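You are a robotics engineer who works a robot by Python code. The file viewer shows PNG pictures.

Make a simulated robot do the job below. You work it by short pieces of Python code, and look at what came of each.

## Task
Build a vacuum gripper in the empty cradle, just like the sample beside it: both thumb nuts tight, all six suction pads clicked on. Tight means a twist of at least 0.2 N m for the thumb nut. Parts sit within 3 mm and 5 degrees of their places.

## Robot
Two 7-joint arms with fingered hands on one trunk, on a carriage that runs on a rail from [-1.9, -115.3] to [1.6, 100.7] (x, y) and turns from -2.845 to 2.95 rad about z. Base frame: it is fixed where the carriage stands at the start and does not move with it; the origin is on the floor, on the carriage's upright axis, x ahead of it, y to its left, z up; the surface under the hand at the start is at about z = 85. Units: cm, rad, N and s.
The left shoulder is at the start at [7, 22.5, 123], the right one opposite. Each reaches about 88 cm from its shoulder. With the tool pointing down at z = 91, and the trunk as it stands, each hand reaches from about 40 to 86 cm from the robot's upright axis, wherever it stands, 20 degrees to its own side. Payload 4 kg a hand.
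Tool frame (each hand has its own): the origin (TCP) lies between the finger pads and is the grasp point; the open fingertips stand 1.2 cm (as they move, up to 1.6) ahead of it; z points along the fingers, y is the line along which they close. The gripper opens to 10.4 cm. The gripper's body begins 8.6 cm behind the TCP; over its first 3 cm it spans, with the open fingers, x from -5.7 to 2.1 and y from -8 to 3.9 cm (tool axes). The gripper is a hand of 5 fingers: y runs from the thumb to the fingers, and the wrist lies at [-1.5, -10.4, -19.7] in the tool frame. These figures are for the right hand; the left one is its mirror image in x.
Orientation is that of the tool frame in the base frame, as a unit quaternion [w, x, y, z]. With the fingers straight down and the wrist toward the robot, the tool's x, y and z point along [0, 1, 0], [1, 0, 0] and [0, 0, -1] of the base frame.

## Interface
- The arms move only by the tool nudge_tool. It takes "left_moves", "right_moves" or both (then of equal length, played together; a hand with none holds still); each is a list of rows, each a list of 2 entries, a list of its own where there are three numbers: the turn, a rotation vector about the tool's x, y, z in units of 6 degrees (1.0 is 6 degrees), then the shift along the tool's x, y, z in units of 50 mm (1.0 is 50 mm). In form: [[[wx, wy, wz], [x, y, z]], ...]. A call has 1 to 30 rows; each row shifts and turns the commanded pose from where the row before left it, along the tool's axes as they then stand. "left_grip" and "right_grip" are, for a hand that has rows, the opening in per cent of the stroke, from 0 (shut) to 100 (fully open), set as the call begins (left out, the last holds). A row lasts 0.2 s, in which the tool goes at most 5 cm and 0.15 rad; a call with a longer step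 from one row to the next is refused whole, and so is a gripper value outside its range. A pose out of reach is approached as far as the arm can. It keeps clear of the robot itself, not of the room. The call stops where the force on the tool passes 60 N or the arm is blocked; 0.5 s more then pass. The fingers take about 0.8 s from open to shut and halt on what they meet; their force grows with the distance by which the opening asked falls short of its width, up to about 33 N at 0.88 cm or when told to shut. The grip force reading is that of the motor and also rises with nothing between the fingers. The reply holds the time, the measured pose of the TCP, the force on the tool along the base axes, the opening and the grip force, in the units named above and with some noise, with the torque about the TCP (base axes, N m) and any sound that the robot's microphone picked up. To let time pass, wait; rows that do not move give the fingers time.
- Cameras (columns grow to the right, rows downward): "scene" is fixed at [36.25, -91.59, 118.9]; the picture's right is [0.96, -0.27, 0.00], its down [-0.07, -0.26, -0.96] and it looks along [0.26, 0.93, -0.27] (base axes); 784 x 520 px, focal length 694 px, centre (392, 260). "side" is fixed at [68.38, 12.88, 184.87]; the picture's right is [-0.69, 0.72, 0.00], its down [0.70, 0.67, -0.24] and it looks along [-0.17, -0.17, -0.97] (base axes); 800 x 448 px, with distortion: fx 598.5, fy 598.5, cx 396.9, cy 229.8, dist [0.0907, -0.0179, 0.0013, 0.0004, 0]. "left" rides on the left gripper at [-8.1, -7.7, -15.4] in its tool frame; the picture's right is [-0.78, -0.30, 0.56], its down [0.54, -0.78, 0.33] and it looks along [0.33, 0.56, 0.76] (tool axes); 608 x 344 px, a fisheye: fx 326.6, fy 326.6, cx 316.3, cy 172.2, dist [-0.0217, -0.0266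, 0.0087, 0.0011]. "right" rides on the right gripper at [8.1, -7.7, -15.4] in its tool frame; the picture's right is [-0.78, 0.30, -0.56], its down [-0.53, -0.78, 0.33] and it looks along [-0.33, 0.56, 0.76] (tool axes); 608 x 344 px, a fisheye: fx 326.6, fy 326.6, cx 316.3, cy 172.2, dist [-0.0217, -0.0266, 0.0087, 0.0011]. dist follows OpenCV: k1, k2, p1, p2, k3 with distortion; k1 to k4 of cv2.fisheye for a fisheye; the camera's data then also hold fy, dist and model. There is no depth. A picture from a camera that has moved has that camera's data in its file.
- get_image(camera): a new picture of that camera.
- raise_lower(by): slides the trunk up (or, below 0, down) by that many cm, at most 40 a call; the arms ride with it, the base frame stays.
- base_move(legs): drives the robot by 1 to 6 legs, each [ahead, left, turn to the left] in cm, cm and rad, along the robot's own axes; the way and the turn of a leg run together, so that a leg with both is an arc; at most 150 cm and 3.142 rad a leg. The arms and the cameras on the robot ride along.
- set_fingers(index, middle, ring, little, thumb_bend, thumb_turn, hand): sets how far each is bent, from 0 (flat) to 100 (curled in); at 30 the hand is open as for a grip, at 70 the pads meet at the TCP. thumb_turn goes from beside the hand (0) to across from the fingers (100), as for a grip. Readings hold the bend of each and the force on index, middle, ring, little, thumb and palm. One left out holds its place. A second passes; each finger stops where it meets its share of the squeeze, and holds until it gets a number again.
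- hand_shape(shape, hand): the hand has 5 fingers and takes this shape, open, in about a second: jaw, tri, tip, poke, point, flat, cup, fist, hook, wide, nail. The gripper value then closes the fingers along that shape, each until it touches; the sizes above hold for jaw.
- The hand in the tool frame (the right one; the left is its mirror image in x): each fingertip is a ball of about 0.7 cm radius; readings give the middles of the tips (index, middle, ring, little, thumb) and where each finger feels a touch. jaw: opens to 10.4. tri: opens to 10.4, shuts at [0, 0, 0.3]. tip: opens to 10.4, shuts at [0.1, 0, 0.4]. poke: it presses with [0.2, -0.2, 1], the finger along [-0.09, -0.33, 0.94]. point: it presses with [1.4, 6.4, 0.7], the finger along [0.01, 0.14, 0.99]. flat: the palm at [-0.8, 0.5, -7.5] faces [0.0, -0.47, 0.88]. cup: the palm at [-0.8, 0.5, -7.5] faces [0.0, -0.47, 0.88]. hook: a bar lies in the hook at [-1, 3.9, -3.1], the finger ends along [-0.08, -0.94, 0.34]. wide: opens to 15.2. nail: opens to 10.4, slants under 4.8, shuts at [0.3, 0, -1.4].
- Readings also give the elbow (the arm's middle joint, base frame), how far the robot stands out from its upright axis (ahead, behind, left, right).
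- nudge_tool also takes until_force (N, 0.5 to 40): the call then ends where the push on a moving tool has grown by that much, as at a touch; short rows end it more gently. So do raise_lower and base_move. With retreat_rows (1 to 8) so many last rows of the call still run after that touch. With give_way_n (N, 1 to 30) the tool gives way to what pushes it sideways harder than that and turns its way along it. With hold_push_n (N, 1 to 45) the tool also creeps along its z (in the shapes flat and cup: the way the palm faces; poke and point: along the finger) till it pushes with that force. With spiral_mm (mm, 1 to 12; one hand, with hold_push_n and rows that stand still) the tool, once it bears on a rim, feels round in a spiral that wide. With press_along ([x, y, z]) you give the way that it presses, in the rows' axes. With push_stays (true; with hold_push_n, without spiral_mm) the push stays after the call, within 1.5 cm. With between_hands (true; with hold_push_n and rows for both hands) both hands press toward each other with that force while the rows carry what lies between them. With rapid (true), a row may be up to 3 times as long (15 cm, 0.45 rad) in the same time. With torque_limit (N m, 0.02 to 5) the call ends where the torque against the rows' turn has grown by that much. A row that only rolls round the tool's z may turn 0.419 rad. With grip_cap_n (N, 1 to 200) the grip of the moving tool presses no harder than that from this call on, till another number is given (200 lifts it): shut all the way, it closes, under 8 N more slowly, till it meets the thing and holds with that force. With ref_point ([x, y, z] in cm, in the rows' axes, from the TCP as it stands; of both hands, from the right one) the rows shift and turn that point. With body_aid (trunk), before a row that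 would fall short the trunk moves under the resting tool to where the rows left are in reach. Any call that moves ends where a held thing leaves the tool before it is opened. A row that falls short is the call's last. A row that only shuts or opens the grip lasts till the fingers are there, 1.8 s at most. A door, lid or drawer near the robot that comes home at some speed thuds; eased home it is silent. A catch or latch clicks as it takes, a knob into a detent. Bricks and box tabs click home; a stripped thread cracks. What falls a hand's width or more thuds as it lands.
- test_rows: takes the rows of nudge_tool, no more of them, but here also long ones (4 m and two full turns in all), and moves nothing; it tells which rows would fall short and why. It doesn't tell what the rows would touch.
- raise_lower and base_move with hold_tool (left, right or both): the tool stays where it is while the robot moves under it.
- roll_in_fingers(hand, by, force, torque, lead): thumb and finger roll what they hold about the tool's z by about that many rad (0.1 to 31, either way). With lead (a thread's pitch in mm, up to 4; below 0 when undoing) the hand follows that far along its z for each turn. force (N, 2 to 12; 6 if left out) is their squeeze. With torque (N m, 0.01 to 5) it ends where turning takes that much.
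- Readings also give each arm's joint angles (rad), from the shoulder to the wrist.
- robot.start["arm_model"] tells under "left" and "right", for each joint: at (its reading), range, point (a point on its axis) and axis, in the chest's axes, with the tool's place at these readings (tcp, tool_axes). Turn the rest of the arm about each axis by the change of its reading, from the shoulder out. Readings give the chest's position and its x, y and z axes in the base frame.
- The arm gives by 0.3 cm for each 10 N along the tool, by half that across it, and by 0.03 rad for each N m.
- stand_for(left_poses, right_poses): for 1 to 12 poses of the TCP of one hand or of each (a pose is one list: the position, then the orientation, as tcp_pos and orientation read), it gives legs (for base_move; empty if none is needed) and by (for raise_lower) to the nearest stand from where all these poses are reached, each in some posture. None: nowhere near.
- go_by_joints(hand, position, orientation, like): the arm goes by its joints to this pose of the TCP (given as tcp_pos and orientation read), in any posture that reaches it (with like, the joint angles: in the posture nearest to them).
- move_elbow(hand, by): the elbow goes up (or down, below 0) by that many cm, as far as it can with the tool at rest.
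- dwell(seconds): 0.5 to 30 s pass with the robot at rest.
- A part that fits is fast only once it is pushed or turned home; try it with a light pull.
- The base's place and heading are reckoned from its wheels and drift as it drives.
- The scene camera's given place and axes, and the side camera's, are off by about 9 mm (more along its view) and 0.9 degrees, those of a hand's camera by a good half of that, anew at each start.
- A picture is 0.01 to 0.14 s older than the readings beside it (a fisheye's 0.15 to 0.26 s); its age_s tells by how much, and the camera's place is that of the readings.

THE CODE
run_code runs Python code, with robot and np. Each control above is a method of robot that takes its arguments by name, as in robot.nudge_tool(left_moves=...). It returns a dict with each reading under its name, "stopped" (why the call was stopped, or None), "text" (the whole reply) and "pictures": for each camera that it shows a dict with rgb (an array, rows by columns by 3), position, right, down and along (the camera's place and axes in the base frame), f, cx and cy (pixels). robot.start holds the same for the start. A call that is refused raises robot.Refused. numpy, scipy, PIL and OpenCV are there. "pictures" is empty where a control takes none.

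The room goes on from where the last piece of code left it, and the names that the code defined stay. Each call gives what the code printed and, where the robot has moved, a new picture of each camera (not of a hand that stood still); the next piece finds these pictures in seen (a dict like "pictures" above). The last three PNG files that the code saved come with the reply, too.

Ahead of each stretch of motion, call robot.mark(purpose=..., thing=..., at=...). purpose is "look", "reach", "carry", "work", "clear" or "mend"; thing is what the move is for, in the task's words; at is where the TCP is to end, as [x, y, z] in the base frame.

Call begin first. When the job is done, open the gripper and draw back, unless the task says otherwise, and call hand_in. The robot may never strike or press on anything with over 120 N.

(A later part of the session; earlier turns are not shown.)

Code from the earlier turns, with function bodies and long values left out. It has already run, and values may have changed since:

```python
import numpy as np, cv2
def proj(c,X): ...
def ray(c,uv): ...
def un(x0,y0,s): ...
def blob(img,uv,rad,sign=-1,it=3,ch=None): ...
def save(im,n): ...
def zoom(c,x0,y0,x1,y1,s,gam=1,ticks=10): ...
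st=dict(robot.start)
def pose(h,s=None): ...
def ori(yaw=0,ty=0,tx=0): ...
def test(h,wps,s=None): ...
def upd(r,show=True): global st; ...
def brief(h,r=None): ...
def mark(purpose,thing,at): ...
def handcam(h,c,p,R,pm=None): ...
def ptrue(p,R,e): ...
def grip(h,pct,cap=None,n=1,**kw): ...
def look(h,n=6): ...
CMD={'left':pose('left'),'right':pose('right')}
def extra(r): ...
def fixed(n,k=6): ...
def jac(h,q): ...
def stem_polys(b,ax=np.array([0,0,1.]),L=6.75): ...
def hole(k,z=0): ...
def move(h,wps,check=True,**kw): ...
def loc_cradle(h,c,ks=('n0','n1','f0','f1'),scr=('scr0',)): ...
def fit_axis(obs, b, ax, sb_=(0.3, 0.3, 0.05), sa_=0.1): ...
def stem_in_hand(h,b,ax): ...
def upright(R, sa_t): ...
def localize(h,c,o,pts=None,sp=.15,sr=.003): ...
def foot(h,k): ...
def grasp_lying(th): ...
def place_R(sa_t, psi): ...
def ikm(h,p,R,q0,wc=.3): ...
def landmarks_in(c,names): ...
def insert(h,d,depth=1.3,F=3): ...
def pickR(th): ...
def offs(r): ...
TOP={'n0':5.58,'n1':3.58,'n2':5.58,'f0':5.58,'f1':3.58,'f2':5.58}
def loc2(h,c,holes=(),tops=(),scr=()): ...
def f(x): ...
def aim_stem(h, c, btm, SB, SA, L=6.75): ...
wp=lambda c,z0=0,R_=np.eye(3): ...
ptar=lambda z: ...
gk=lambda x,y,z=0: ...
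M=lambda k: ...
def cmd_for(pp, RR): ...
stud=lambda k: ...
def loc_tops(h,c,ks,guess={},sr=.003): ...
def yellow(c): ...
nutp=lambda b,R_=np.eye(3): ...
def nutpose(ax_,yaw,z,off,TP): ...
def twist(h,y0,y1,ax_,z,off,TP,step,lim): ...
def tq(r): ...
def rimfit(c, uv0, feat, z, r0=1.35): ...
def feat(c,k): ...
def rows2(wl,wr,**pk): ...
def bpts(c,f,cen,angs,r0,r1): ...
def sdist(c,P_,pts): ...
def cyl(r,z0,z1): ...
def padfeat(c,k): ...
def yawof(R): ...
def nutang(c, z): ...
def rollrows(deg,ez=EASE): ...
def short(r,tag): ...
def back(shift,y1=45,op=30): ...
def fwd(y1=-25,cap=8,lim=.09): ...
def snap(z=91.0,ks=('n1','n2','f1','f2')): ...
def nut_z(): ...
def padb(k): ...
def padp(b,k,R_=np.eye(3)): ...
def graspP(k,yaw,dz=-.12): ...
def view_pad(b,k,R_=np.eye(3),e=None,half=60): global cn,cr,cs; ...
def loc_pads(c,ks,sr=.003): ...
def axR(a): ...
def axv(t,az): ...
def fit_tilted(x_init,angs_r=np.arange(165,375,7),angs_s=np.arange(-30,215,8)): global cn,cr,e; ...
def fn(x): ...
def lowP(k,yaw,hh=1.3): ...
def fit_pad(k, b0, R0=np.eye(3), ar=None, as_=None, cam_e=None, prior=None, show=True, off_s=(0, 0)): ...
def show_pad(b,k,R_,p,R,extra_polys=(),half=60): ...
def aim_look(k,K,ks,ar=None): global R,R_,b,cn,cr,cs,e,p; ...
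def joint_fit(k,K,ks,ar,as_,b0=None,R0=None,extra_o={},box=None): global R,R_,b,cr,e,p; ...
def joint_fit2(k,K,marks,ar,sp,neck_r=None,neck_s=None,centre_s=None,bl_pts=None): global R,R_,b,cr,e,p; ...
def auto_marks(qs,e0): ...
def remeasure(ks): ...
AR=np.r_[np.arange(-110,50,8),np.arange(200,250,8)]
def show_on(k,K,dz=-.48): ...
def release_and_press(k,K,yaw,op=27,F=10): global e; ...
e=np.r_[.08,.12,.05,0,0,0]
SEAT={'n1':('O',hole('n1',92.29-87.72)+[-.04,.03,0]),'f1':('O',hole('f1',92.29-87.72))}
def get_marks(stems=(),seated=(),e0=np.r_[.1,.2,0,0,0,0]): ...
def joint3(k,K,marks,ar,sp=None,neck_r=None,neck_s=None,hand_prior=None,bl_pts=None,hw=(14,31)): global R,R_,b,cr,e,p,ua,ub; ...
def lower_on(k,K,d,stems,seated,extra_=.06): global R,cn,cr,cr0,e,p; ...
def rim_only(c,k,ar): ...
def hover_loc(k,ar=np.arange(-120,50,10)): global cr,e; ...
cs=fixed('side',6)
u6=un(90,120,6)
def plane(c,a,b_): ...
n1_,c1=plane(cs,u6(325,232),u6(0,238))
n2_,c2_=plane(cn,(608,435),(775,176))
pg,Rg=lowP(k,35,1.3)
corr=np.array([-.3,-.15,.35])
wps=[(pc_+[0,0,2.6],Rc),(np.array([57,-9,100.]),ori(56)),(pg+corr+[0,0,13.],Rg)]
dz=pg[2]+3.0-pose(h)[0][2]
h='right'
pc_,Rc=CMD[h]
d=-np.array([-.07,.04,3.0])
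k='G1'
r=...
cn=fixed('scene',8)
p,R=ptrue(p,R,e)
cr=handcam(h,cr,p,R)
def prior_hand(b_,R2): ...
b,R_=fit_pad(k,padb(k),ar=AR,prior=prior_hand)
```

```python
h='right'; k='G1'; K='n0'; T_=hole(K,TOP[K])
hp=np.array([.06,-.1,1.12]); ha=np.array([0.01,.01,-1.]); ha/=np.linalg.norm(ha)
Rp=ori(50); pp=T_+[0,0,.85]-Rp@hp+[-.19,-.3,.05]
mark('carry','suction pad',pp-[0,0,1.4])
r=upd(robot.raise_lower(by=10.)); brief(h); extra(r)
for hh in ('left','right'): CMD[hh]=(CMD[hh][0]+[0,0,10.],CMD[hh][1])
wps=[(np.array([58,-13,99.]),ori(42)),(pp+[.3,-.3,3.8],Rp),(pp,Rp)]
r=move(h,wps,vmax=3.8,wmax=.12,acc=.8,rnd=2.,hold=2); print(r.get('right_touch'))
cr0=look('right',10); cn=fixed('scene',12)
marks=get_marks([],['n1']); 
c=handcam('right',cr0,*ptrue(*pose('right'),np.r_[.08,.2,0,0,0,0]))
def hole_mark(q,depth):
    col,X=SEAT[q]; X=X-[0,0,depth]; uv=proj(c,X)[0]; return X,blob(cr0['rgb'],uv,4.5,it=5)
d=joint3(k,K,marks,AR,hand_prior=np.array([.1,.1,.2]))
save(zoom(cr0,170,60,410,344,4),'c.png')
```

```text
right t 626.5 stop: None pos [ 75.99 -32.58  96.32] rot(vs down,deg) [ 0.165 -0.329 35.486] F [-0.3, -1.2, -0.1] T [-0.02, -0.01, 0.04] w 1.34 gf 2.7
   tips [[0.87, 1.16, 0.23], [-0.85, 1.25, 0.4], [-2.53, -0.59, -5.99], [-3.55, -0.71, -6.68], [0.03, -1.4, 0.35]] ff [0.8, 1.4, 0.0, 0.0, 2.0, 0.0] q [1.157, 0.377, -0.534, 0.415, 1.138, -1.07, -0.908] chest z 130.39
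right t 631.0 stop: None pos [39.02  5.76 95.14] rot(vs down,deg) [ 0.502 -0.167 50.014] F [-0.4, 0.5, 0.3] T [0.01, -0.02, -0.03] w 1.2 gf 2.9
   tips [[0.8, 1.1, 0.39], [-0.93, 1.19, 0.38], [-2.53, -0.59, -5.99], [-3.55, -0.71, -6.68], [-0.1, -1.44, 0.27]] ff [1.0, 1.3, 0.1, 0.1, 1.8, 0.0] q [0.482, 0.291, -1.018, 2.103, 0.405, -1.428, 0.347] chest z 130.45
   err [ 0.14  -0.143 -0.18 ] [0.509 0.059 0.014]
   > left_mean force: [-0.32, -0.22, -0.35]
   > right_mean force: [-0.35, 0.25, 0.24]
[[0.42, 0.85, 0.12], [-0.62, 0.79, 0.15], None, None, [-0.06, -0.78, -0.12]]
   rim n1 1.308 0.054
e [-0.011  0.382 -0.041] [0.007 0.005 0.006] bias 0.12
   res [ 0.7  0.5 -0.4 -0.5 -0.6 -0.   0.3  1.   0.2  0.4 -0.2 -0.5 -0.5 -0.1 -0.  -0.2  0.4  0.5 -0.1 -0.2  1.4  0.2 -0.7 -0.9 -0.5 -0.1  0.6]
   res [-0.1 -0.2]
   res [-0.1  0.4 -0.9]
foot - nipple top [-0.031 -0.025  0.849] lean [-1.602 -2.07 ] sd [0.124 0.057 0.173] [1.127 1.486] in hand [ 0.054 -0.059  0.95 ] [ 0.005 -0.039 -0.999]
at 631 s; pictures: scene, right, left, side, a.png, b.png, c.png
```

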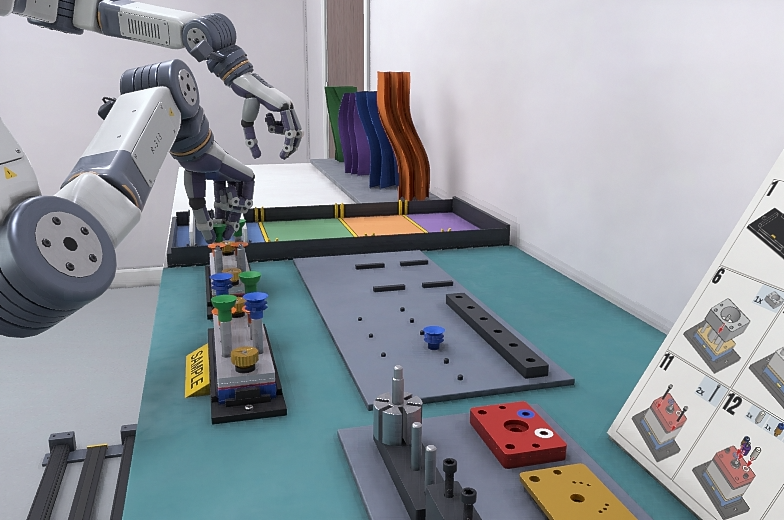

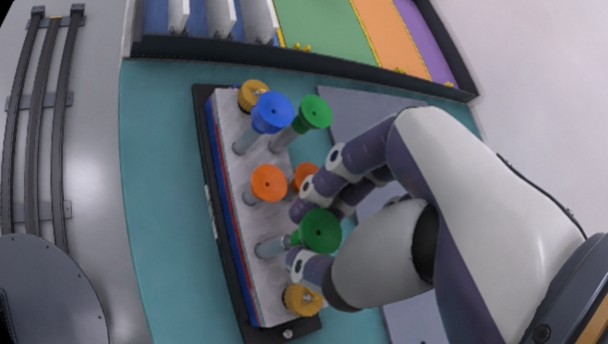

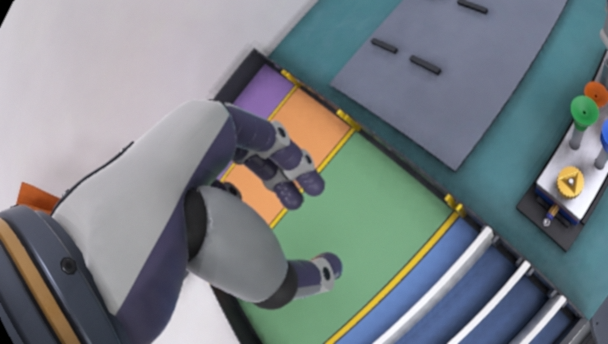

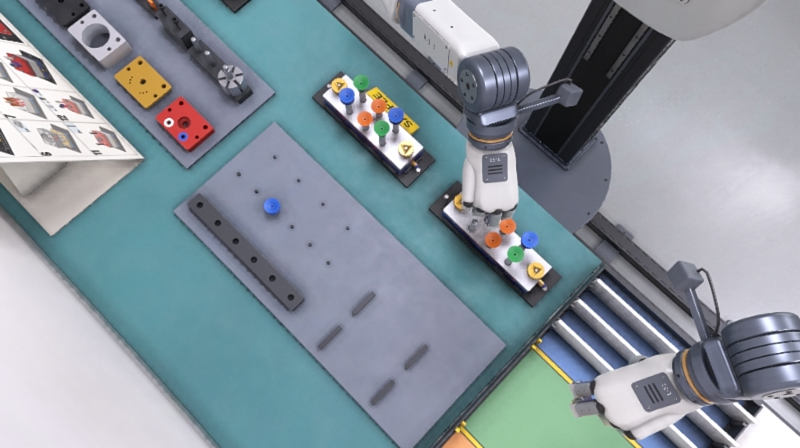

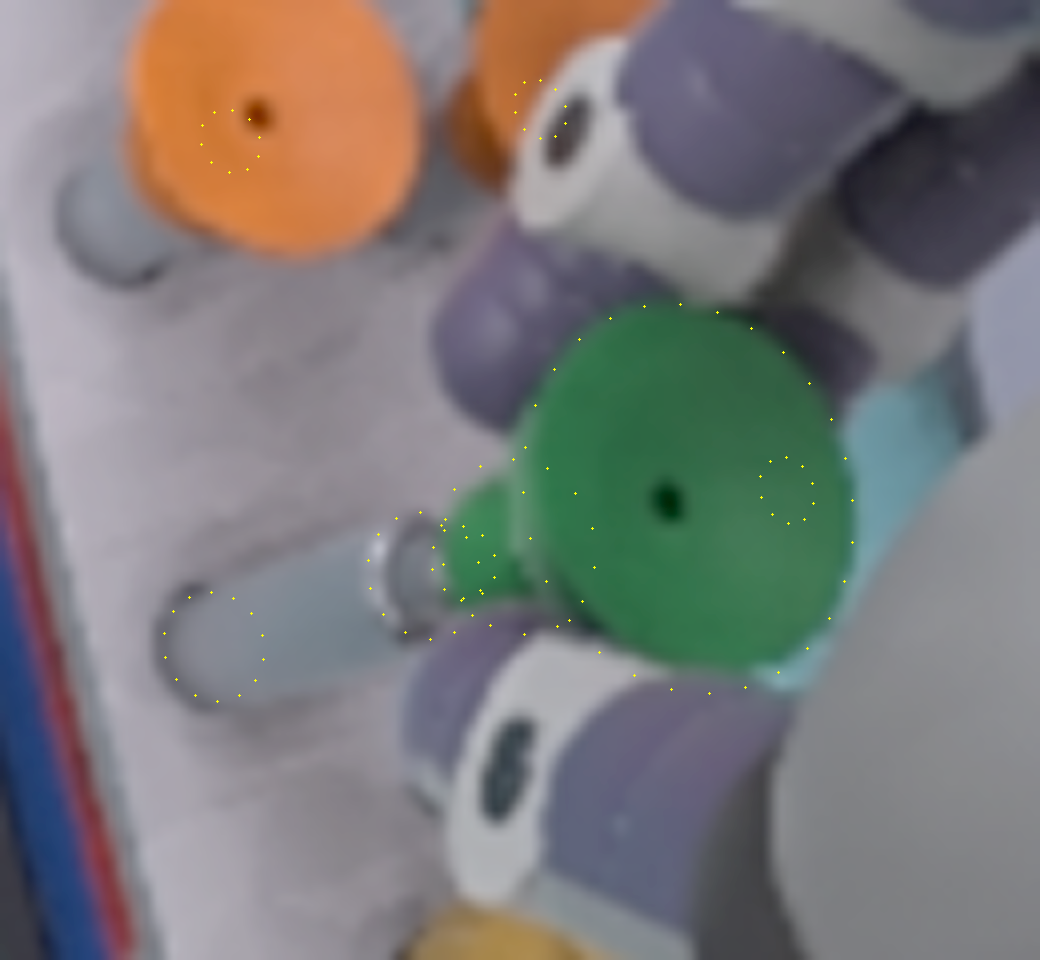

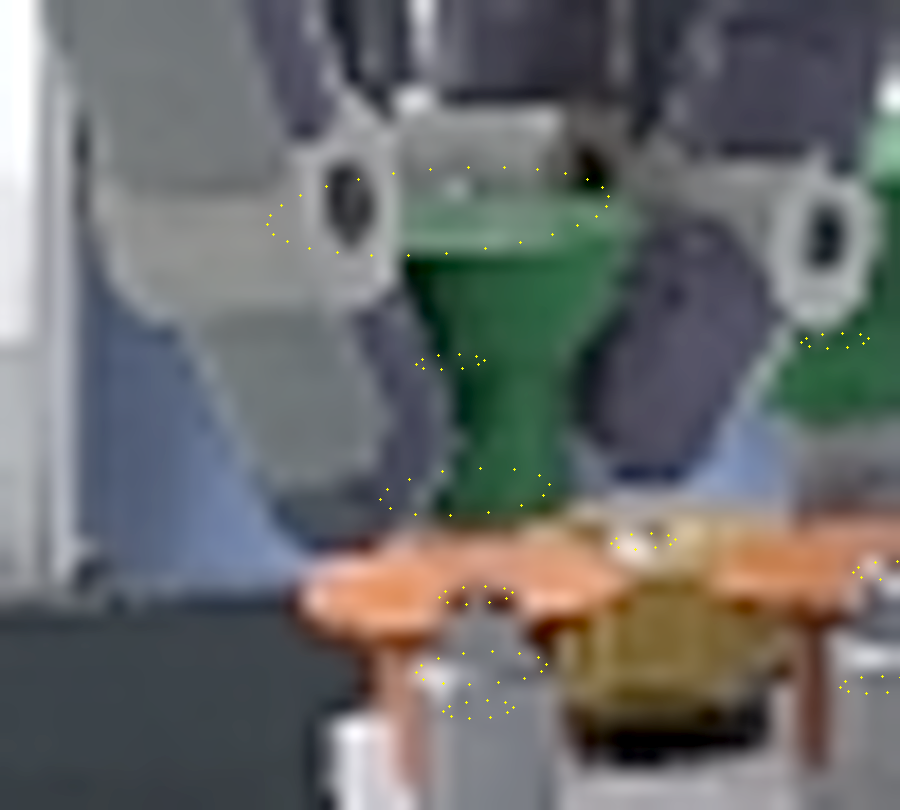

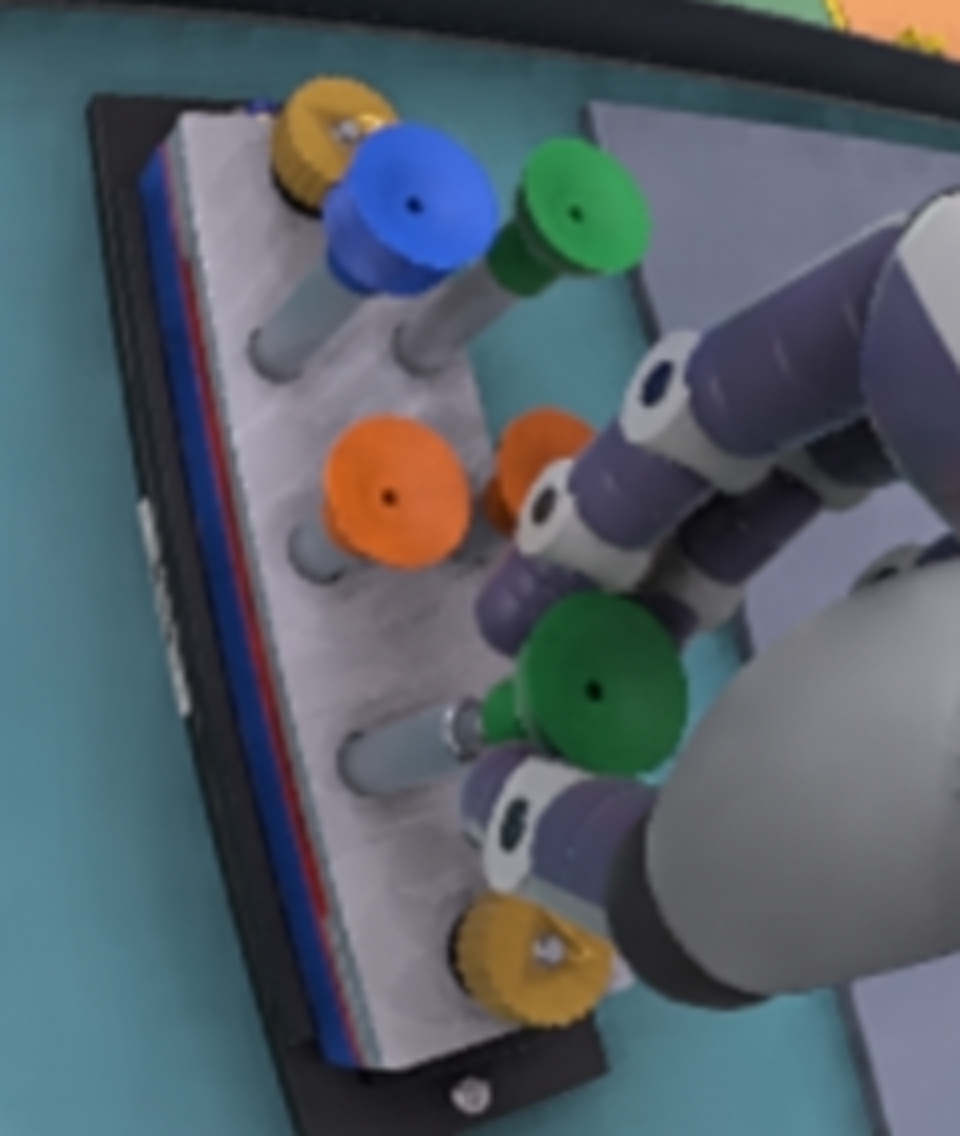

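```python
r=lower_on(k,K,np.array([.05,-.02,.74]),[],['n1'],extra_=.03)
```

```text
right t 633.2 stop: None pos [38.96  5.86 93.9 ] rot(vs down,deg) [ 0.502 -0.167 50.014] F [0.3, 0.6, -0.5] T [0.01, 0.03, 0.01] w 1.04 gf 3.1
   tips [[0.77, 1.07, 0.47], [-0.84, 1.15, 0.47], [-2.53, -0.59, -5.99], [-3.55, -0.71, -6.68], [0.07, -1.3, 0.29]] ff [1.0, 1.5, 0.1, 0.0, 1.4, 0.0] q [0.463, 0.3, -1.026, 2.086, 0.389, -1.393, 0.34] chest z 130.45
   err [ 0.13  -0.063 -0.17 ] [0.509 0.059 0.014]
[[0.4, 0.78, 0.08], [-0.48, 0.88, 0.17], None, None, [-0.06, -0.85, -0.07]] None
   rim n1 1.304 0.069
loc e [-0.017  0.222  0.026] [0.007 0.001 0.002] res [0.]
hand moved [-0.067 -0.06  -1.173]
at 633 s; pictures: scene, right, side, a.png, b.png
```

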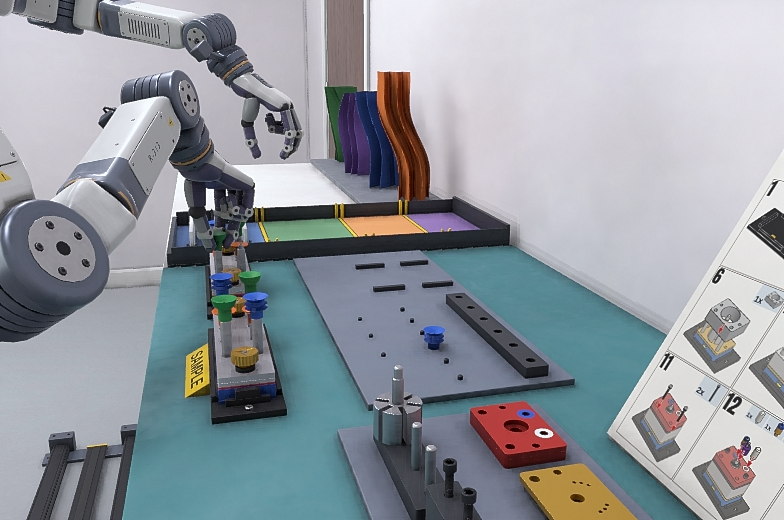

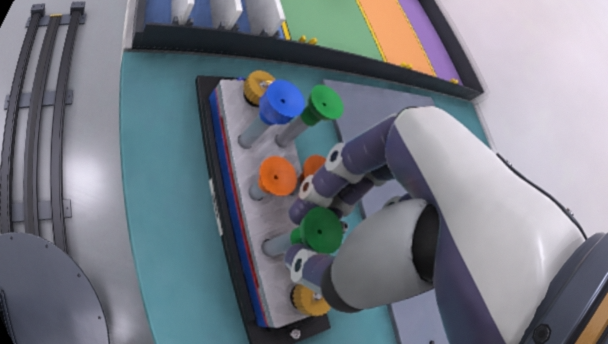

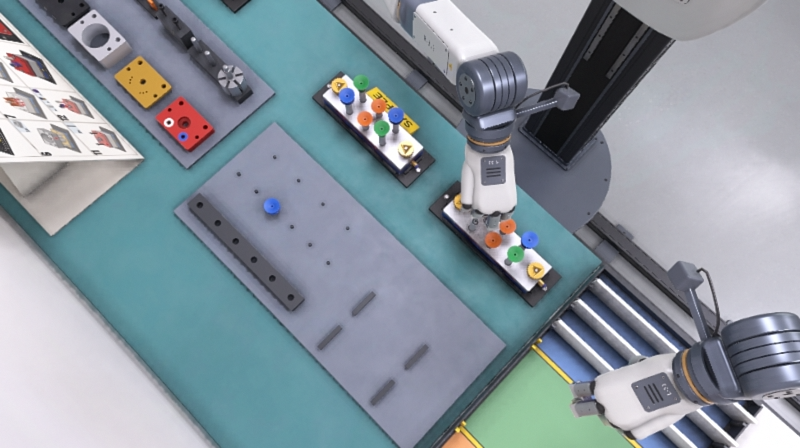

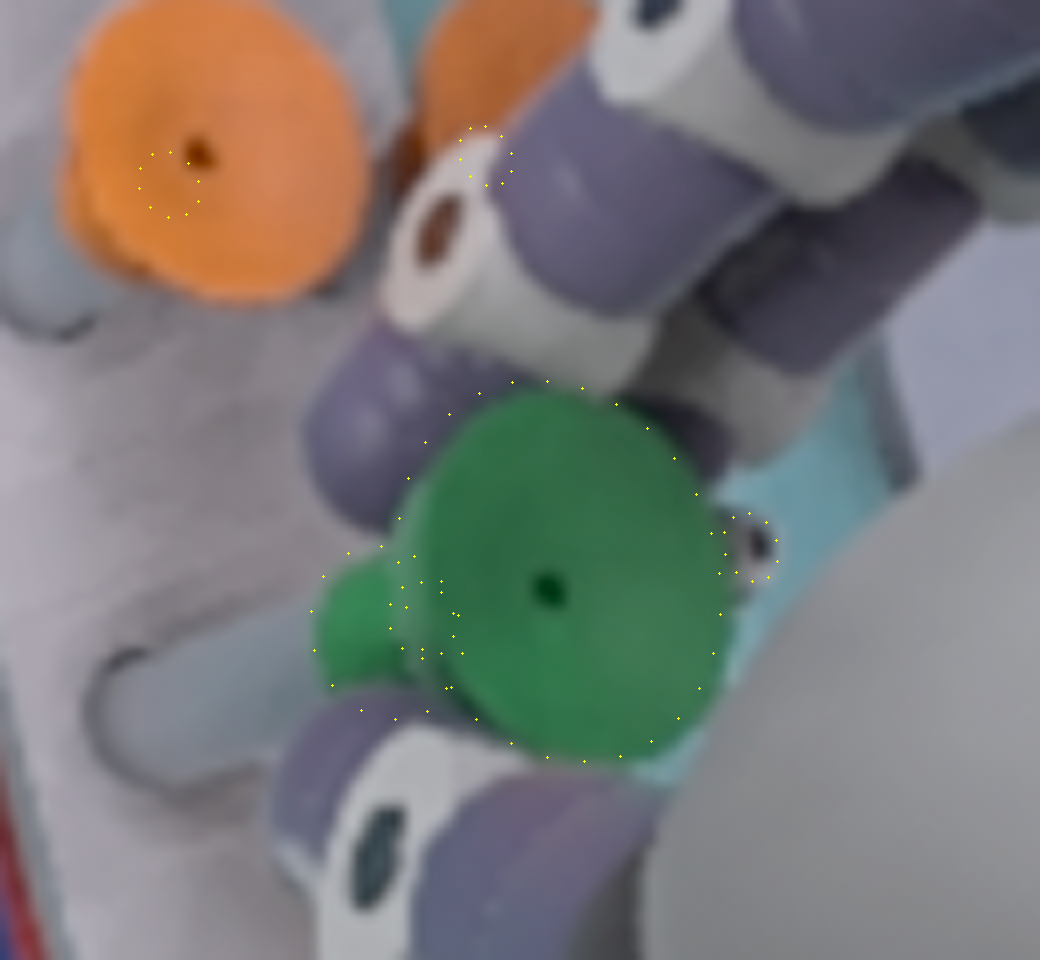

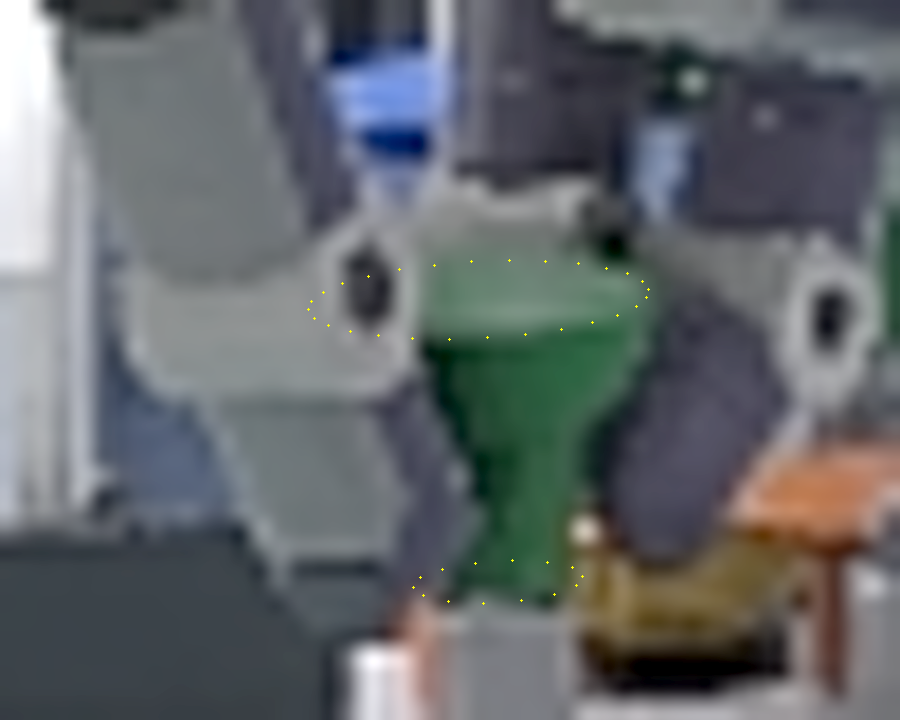

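```python
r=release_and_press('G1','n0',50,op=28)
```

```text
cmd-true [-0.112 -0.159  0.144]
right t 636.3 stop: None pos [38.84  5.87 96.91] rot(vs down,deg) [ 0.502 -0.167 50.014] F [-0.3, 0.4, 0.3] T [-0.01, 0.02, -0.02] w 2.9 gf 0.0
   tips [[0.81, 2.21, 0.41], [-0.78, 2.2, 0.41], [-2.42, -0.64, -5.58], [-3.68, -0.82, -6.11], [0.06, -2.25, 0.29]] ff [0.1, 0.1, 0.1, 0.0, 0.1, 0.1] q [0.508, 0.278, -1.0, 2.131, 0.428, -1.482, 0.356] chest z 130.45
   err [ 0.044 -0.074 -0.234] [0.509 0.059 0.014]
pad vs place [-0.144 -0.105  0.   ] 1.298096000184047 0.10987983829724018
right t 640.3 stop: stopped in row 13 (right hand): the force on the tool changed by as much as was asked; the commanded pose now lies on the row's line, as far along as the tool got pos [39.01  5.94 96.04] rot(vs down,deg) [ 0.502 -0.669 49.866] F [0.4, -0.1, 2.0] T [-0.02, 0.03, -0.04] w 0.0 gf 7.7
   tips [[0.77, 0.52, 0.36], [-0.91, 0.26, 0.41], [-2.46, -0.43, -6.5], [-3.62, -0.56, -7.03], [-0.02, -0.27, 0.35]] ff [0.0, 0.0, 0.0, 0.0, 0.1, 0.1] q [0.492, 0.284, -1.007, 2.117, 0.414, -1.452, 0.349] chest z 130.44
   err [ 0.214 -0.004  0.896] [ 0.715 -0.382 -0.133]
   > heard: snap
   > stopped in row 13 (right hand): the force on the tool changed by as much as was asked; the commanded pose now lies on the row's line, as far along as the tool got
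snap
at 640 s; pictures: scene, right, side, b.png, a.png, c.png
```

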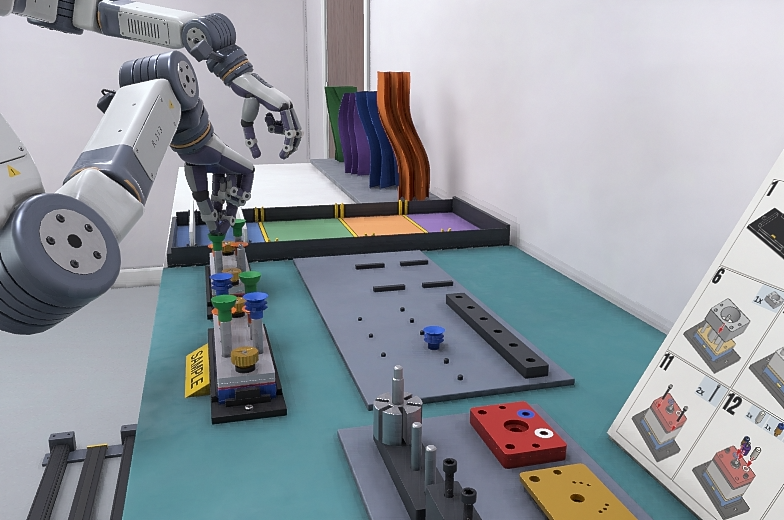

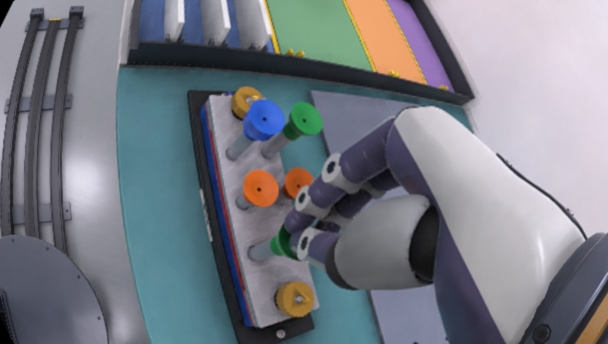

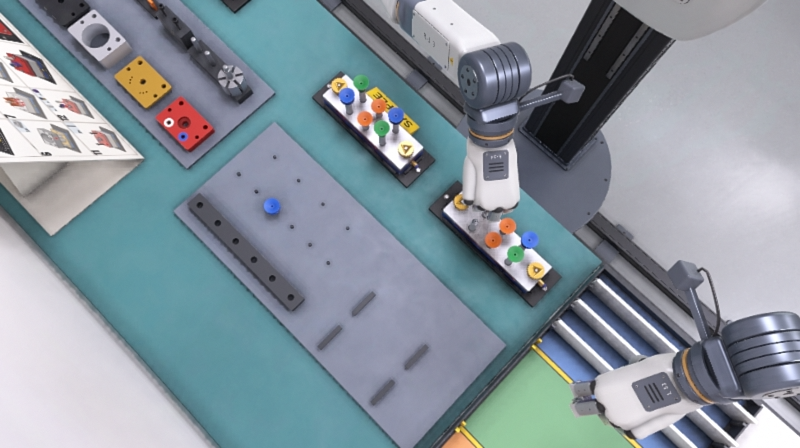

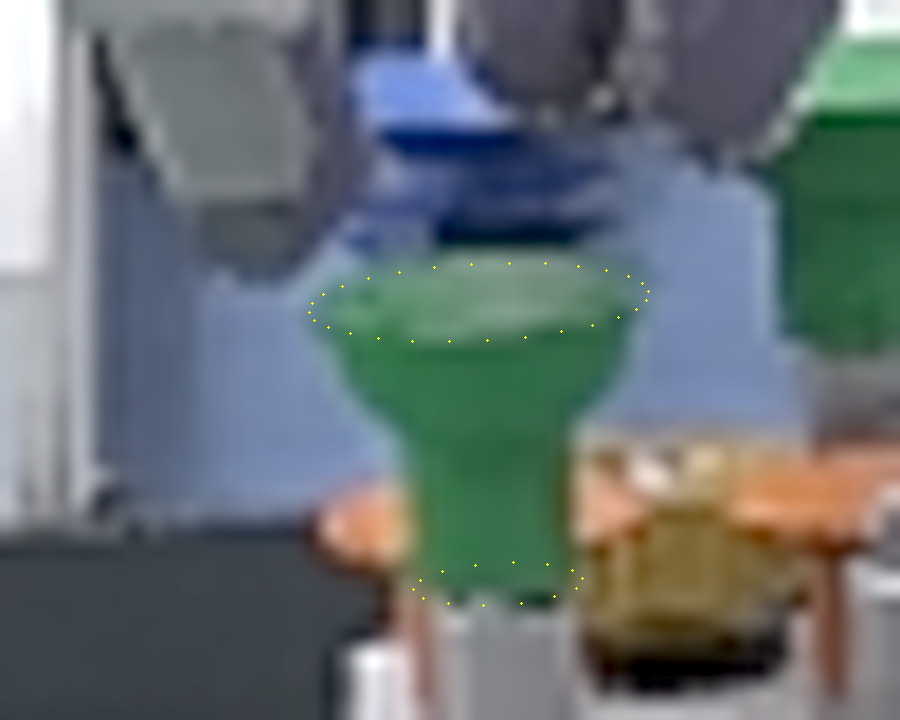

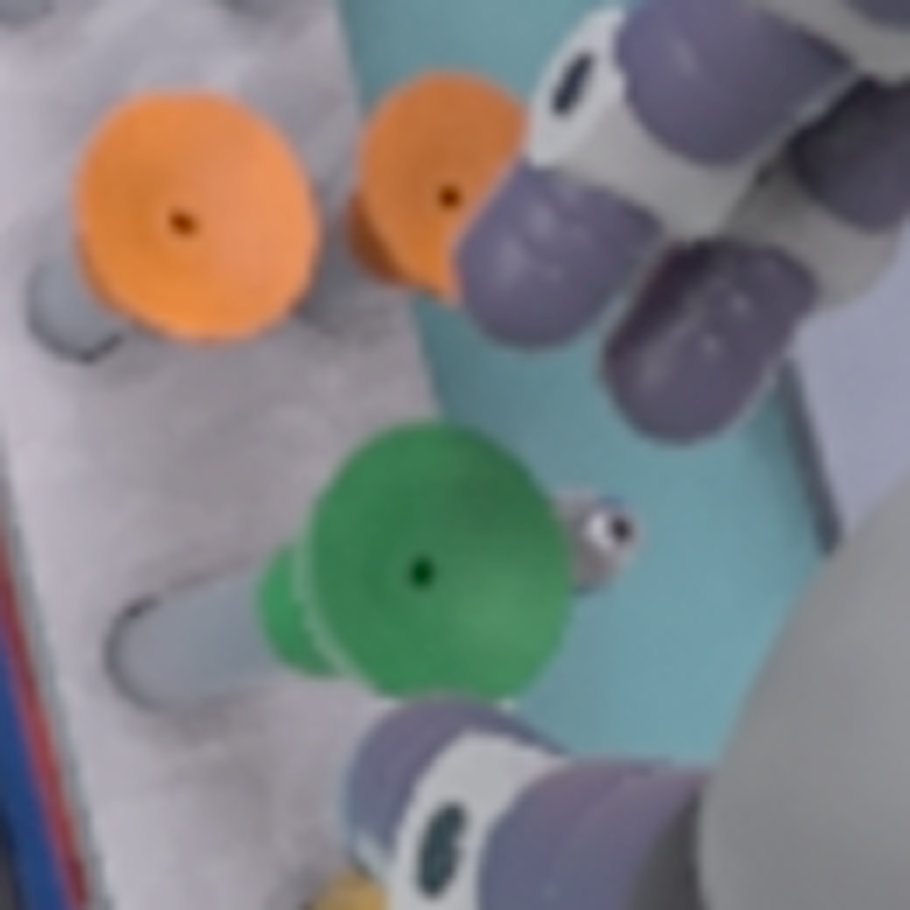

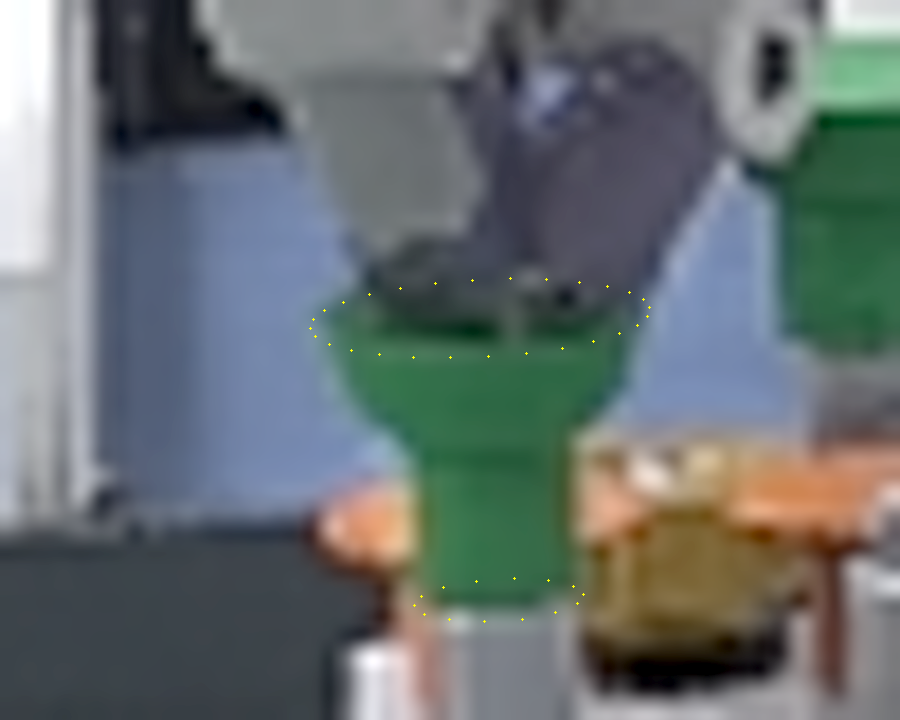

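```python
h='right'; pc_,Rc=CMD[h]; k='B1'
SEAT['n0']=('G',hole('n0',TOP['n0']-.63+2.3))
pg,Rg=lowP(k,52,1.6)
mark('reach','suction pad',pg)
corr=np.array([-.25,-.2,.2])
wps=[(pc_+[0,0,2.4],Rc),(np.array([52,-5,98.]),ori(51)),(pg+corr+[-1.5,2,7],Rg),(pg+corr+[0,0,2.6],Rg)]
r=move(h,wps,grip=31,grip_cap_n=10,vmax=3.8,acc=.8,rnd=2.,hold=2)
hover_loc(k)
```

```text
right t 644.0 stop: None pos [ 62.13 -20.59  90.19] rot(vs down,deg) [ 0.168 -0.168 52.296] F [-0.1, -0.3, 0.9] T [-0.03, 0.01, 0.0] w 3.34 gf 0.1
   tips [[0.85, 2.17, 0.41], [-0.87, 2.29, 0.39], [-2.48, -0.68, -5.6], [-3.7, -0.75, -6.11], [-0.03, -2.4, 0.21]] ff [0.0, 0.0, 0.0, 0.0, 0.1, 0.1] q [0.675, 0.572, -0.642, 1.325, 1.159, -1.101, -0.62] chest z 130.45
   err [ 0.057  0.086 -0.08 ] [ 0.217 -0.075  0.296]
   > left_mean force: [0.14, 0.16, -0.22]
   > right_mean force: [0.19, 0.17, -0.32]
seen [-0.103 -0.114  0.   ] [-0.3 -0.1 -0.   0.1  0.3  0.3 -0.1 -0.2  0.1 -0.1 -0.3  0.   0.1  0.3 -0.1 -0.  -0.1]
loc e [0.071 0.109 0.05 ] [ 0.003 -0.002  0.   ] res [0.]
hand - grasp [-0.122 -0.005  2.77 ]
at 644 s; pictures: scene, right, side, a.png, b.png, c.png
```

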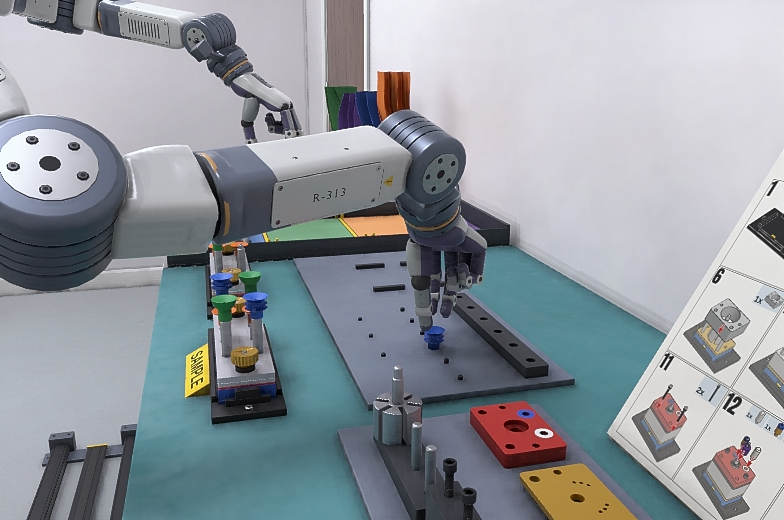

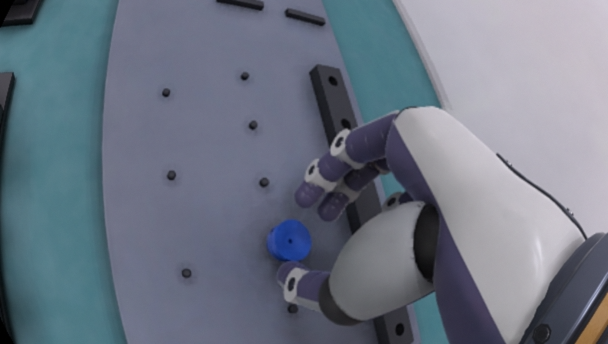

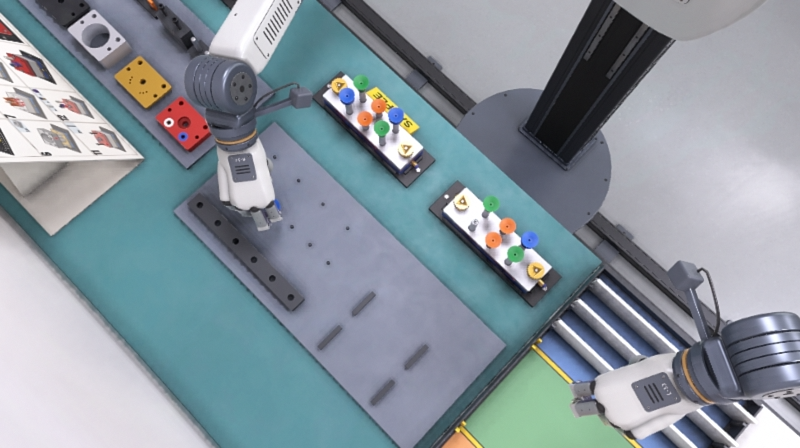

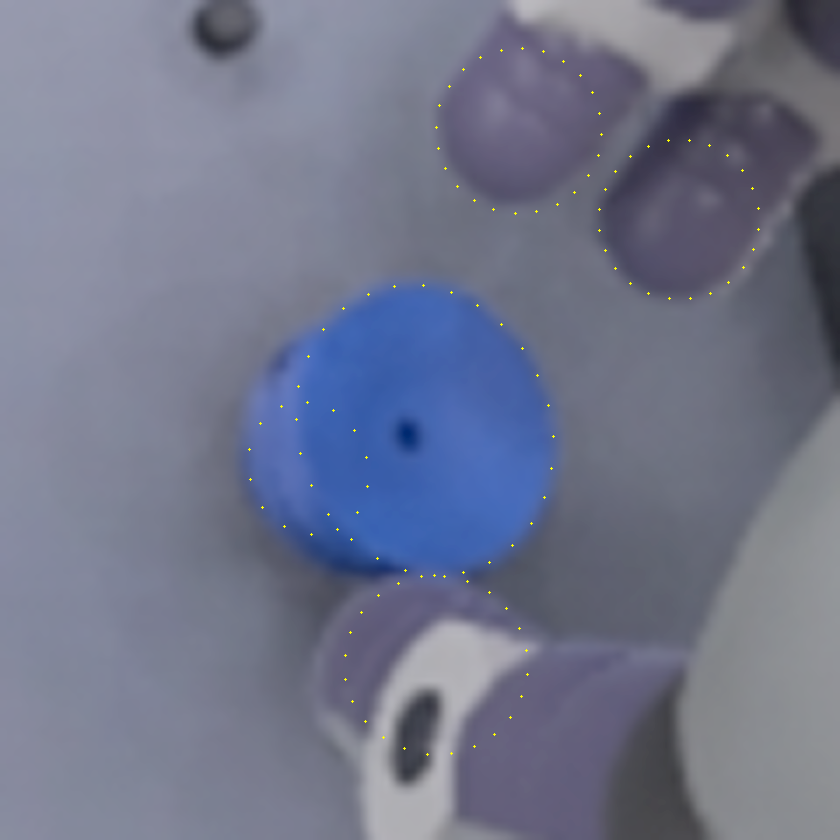

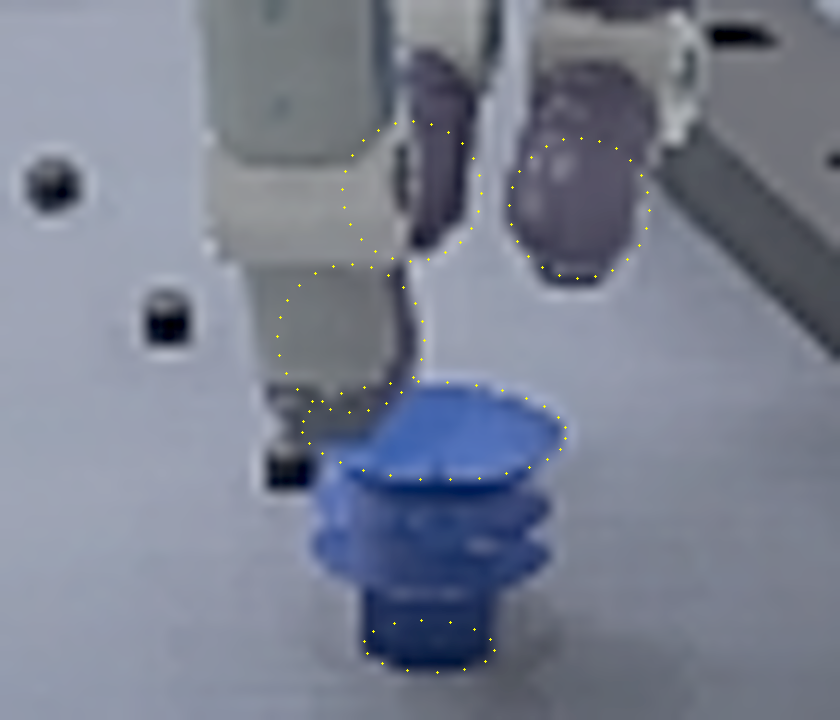

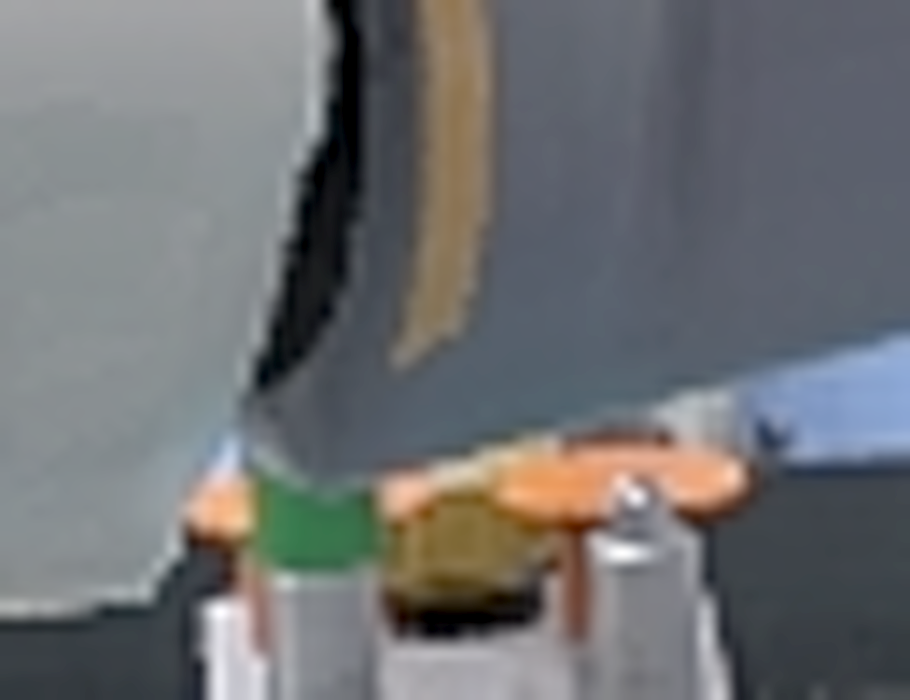

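```python
import inspect
print(CMD['right'][0], k, pg)
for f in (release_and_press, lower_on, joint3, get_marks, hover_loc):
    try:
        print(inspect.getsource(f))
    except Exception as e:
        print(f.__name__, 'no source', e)
cr=look('right',10)
save(cr['rgb'],'a.png') if False else None
```

```text
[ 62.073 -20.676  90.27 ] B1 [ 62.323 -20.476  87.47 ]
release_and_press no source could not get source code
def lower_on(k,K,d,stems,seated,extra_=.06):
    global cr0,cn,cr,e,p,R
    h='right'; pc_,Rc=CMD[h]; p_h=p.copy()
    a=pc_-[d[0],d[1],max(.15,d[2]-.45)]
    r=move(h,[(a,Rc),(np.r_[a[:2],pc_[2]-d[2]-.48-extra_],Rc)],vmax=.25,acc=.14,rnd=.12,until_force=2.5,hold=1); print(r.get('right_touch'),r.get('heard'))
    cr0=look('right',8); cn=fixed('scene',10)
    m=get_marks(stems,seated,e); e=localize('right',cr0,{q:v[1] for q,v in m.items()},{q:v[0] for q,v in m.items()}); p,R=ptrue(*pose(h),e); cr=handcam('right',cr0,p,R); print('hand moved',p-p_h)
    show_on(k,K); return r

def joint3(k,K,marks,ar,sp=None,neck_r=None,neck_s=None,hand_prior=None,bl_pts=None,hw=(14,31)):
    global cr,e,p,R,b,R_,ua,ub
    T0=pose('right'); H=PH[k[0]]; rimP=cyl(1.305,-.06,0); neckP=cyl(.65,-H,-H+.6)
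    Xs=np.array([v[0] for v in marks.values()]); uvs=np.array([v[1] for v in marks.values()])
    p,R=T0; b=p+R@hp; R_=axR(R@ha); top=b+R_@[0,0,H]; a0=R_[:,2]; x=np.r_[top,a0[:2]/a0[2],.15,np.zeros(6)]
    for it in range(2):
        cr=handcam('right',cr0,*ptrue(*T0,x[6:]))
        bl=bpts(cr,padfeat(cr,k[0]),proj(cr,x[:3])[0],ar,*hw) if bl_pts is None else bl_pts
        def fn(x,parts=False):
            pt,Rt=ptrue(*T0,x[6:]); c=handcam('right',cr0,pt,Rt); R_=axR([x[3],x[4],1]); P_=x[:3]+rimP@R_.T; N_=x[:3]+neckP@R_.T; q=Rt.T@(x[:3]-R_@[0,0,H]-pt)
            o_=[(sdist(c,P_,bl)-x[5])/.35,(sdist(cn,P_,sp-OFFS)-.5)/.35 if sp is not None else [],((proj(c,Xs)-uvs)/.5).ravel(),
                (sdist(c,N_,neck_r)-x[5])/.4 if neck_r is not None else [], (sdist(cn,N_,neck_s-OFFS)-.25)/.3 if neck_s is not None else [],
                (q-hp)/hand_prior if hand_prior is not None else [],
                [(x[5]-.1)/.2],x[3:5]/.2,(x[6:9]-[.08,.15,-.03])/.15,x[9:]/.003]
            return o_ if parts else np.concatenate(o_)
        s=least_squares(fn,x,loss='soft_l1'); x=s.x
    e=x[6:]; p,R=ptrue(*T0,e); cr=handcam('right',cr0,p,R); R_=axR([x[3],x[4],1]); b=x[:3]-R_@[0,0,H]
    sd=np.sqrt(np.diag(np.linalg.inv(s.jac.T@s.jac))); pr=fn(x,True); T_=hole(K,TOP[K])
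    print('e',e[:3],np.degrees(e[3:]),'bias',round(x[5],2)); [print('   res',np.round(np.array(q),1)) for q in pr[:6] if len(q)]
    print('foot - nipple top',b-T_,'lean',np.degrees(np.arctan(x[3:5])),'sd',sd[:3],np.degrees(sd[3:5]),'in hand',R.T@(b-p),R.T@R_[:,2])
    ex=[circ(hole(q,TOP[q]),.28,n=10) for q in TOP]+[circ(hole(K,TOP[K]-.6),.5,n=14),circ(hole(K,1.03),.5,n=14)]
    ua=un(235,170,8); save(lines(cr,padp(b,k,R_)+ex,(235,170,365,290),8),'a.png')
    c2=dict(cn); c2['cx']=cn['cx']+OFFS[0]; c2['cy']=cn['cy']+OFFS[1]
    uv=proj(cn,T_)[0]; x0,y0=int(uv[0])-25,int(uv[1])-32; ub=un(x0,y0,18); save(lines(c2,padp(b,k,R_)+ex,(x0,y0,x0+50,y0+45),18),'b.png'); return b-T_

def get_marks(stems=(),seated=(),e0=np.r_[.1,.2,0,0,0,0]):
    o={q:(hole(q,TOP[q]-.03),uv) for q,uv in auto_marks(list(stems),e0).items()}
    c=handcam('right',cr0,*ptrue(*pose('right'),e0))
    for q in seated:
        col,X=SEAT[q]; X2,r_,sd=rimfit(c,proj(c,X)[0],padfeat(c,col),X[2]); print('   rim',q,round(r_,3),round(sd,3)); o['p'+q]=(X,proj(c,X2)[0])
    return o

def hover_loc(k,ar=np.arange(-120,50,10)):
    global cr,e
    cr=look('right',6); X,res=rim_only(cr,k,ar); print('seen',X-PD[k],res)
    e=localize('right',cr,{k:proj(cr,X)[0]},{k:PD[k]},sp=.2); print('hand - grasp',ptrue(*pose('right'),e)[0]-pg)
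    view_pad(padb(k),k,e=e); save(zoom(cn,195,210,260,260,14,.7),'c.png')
at 644 s; pictures: none, as the robot has not moved
```

```python
mark('reach','blue suction pad',pg)
pc_,Rc=CMD['right']
r=move('right',[(pc_-[-.13,0,2.78],Rc)],vmax=.7,acc=.3,until_force=2); print(r.get('stopped'))
r=grip('right',15,cap=3,n=1); print(r['text'])
print(hp,ha)
```

```text
right t 645.8 stop: None pos [ 62.48 -20.47  87.46] rot(vs down,deg) [ 0.168 -0.168 52.296] F [-0.7, -0.4, -0.2] T [0.0, 0.02, -0.03] w 3.34 gf 0.1
   tips [[0.85, 2.17, 0.41], [-0.87, 2.29, 0.39], [-2.48, -0.68, -5.6], [-3.7, -0.75, -6.11], [-0.03, -2.4, 0.21]] ff [0.0, 0.0, 0.0, 0.1, 0.0, 0.1] q [0.661, 0.543, -0.649, 1.251, 1.159, -1.054, -0.677] chest z 130.45
   err [ 0.277  0.206 -0.03 ] [ 0.217 -0.075  0.296]
None
right t 647.2 stop: None pos [ 62.48 -20.47  87.47] rot(vs down,deg) [ 0.168 -0.168 52.296] F [-0.6, -0.7, 0.2] T [0.0, 0.0, 0.03] w 1.97 gf 2.9
   tips [[0.93, 1.7, 0.36], [-0.87, 1.69, 0.29], [-2.52, -0.55, -5.97], [-3.64, -0.71, -6.53], [-0.04, -1.71, 0.26]] ff [0.8, 0.9, 0.0, 0.1, 1.8, 0.0] q [0.661, 0.543, -0.649, 1.251, 1.159, -1.054, -0.677] chest z 130.45
time_s: 647.2
left_tcp_pos: [49.95, 32.96, 102.84]
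left_orientation: [-0.001, 0.822, 0.57, -0.002]
left_wrist_force: [-0.2, 0.0, -0.5]
left_mean force: [-0.19, 0.07, -0.1]
left_ft_torque: [0.0, 0.04, 0.03]
left_width: 3.68
left_gripper_force: 0.0
left_shape: tri
left_bend: [57.0, 56.0, 95.0, 96.0, 55.0, 100.0]
left_finger forces: [0.0, 0.0, 0.0, 0.0, 0.1, 0.1]
left_fingertips: [[-0.91, 2.4, 0.25], [0.83, 2.55, 0.39], [2.5, -0.71, -5.56], [3.54, -0.81, -6.09], [0.02, -2.47, 0.35]]
left_joint angles: [1.279, 1.395, -1.501, 2.035, 1.187, -0.792, 0.408]
left_elbow: [14.6, 55.29, 128.29]
right_tcp_pos: [62.48, -20.47, 87.47]
right_orientation: [0.0, 0.323, 0.946, 0.002]
right_wrist_force: [-0.6, -0.7, 0.2]
right_mean force: [-0.18, -0.22, 0.15]
right_ft_torque: [0.0, 0.0, 0.03]
right_width: 1.97
right_gripper_force: 2.9
right_shape: tri
right_bend: [62.0, 63.0, 98.0, 99.0, 63.0, 100.0]
right_finger forces: [0.8, 0.9, 0.0, 0.1, 1.8, 0.0]
right_fingertips: [[0.93, 1.7, 0.36], [-0.87, 1.69, 0.29], [-2.52, -0.55, -5.97], [-3.64, -0.71, -6.53], [-0.04, -1.71, 0.26]]
right_touch: [[0.61, 1.03, 0.28], [-0.49, 1.22, 0.29], -, -, [0.0, -1.04, 0.33]]
right_joint angles: [0.661, 0.543, -0.649, 1.251, 1.159, -1.054, -0.677]
right_elbow: [26.49, -39.17, 107.89]
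right joints allow a turn about the tool's z of: [3.142, -1.047]
trunk travel left (down, up): [-80.0, 14.0]
robot x, y, heading: [-0.14, -0.08, -0.0]
stands out: [68.8, 22.8, 122.9, 137.5]
chest position: [-0.08, -0.06, 130.45]
chest axes: [[1.0, 0.0, 0.0], [0.0, 1.0, 0.0], [0.0, 0.0, 1.0]]
[ 0.06 -0.1   1.12] [ 0.01  0.01 -1.  ]
at 647 s; pictures: scene, right, side
```

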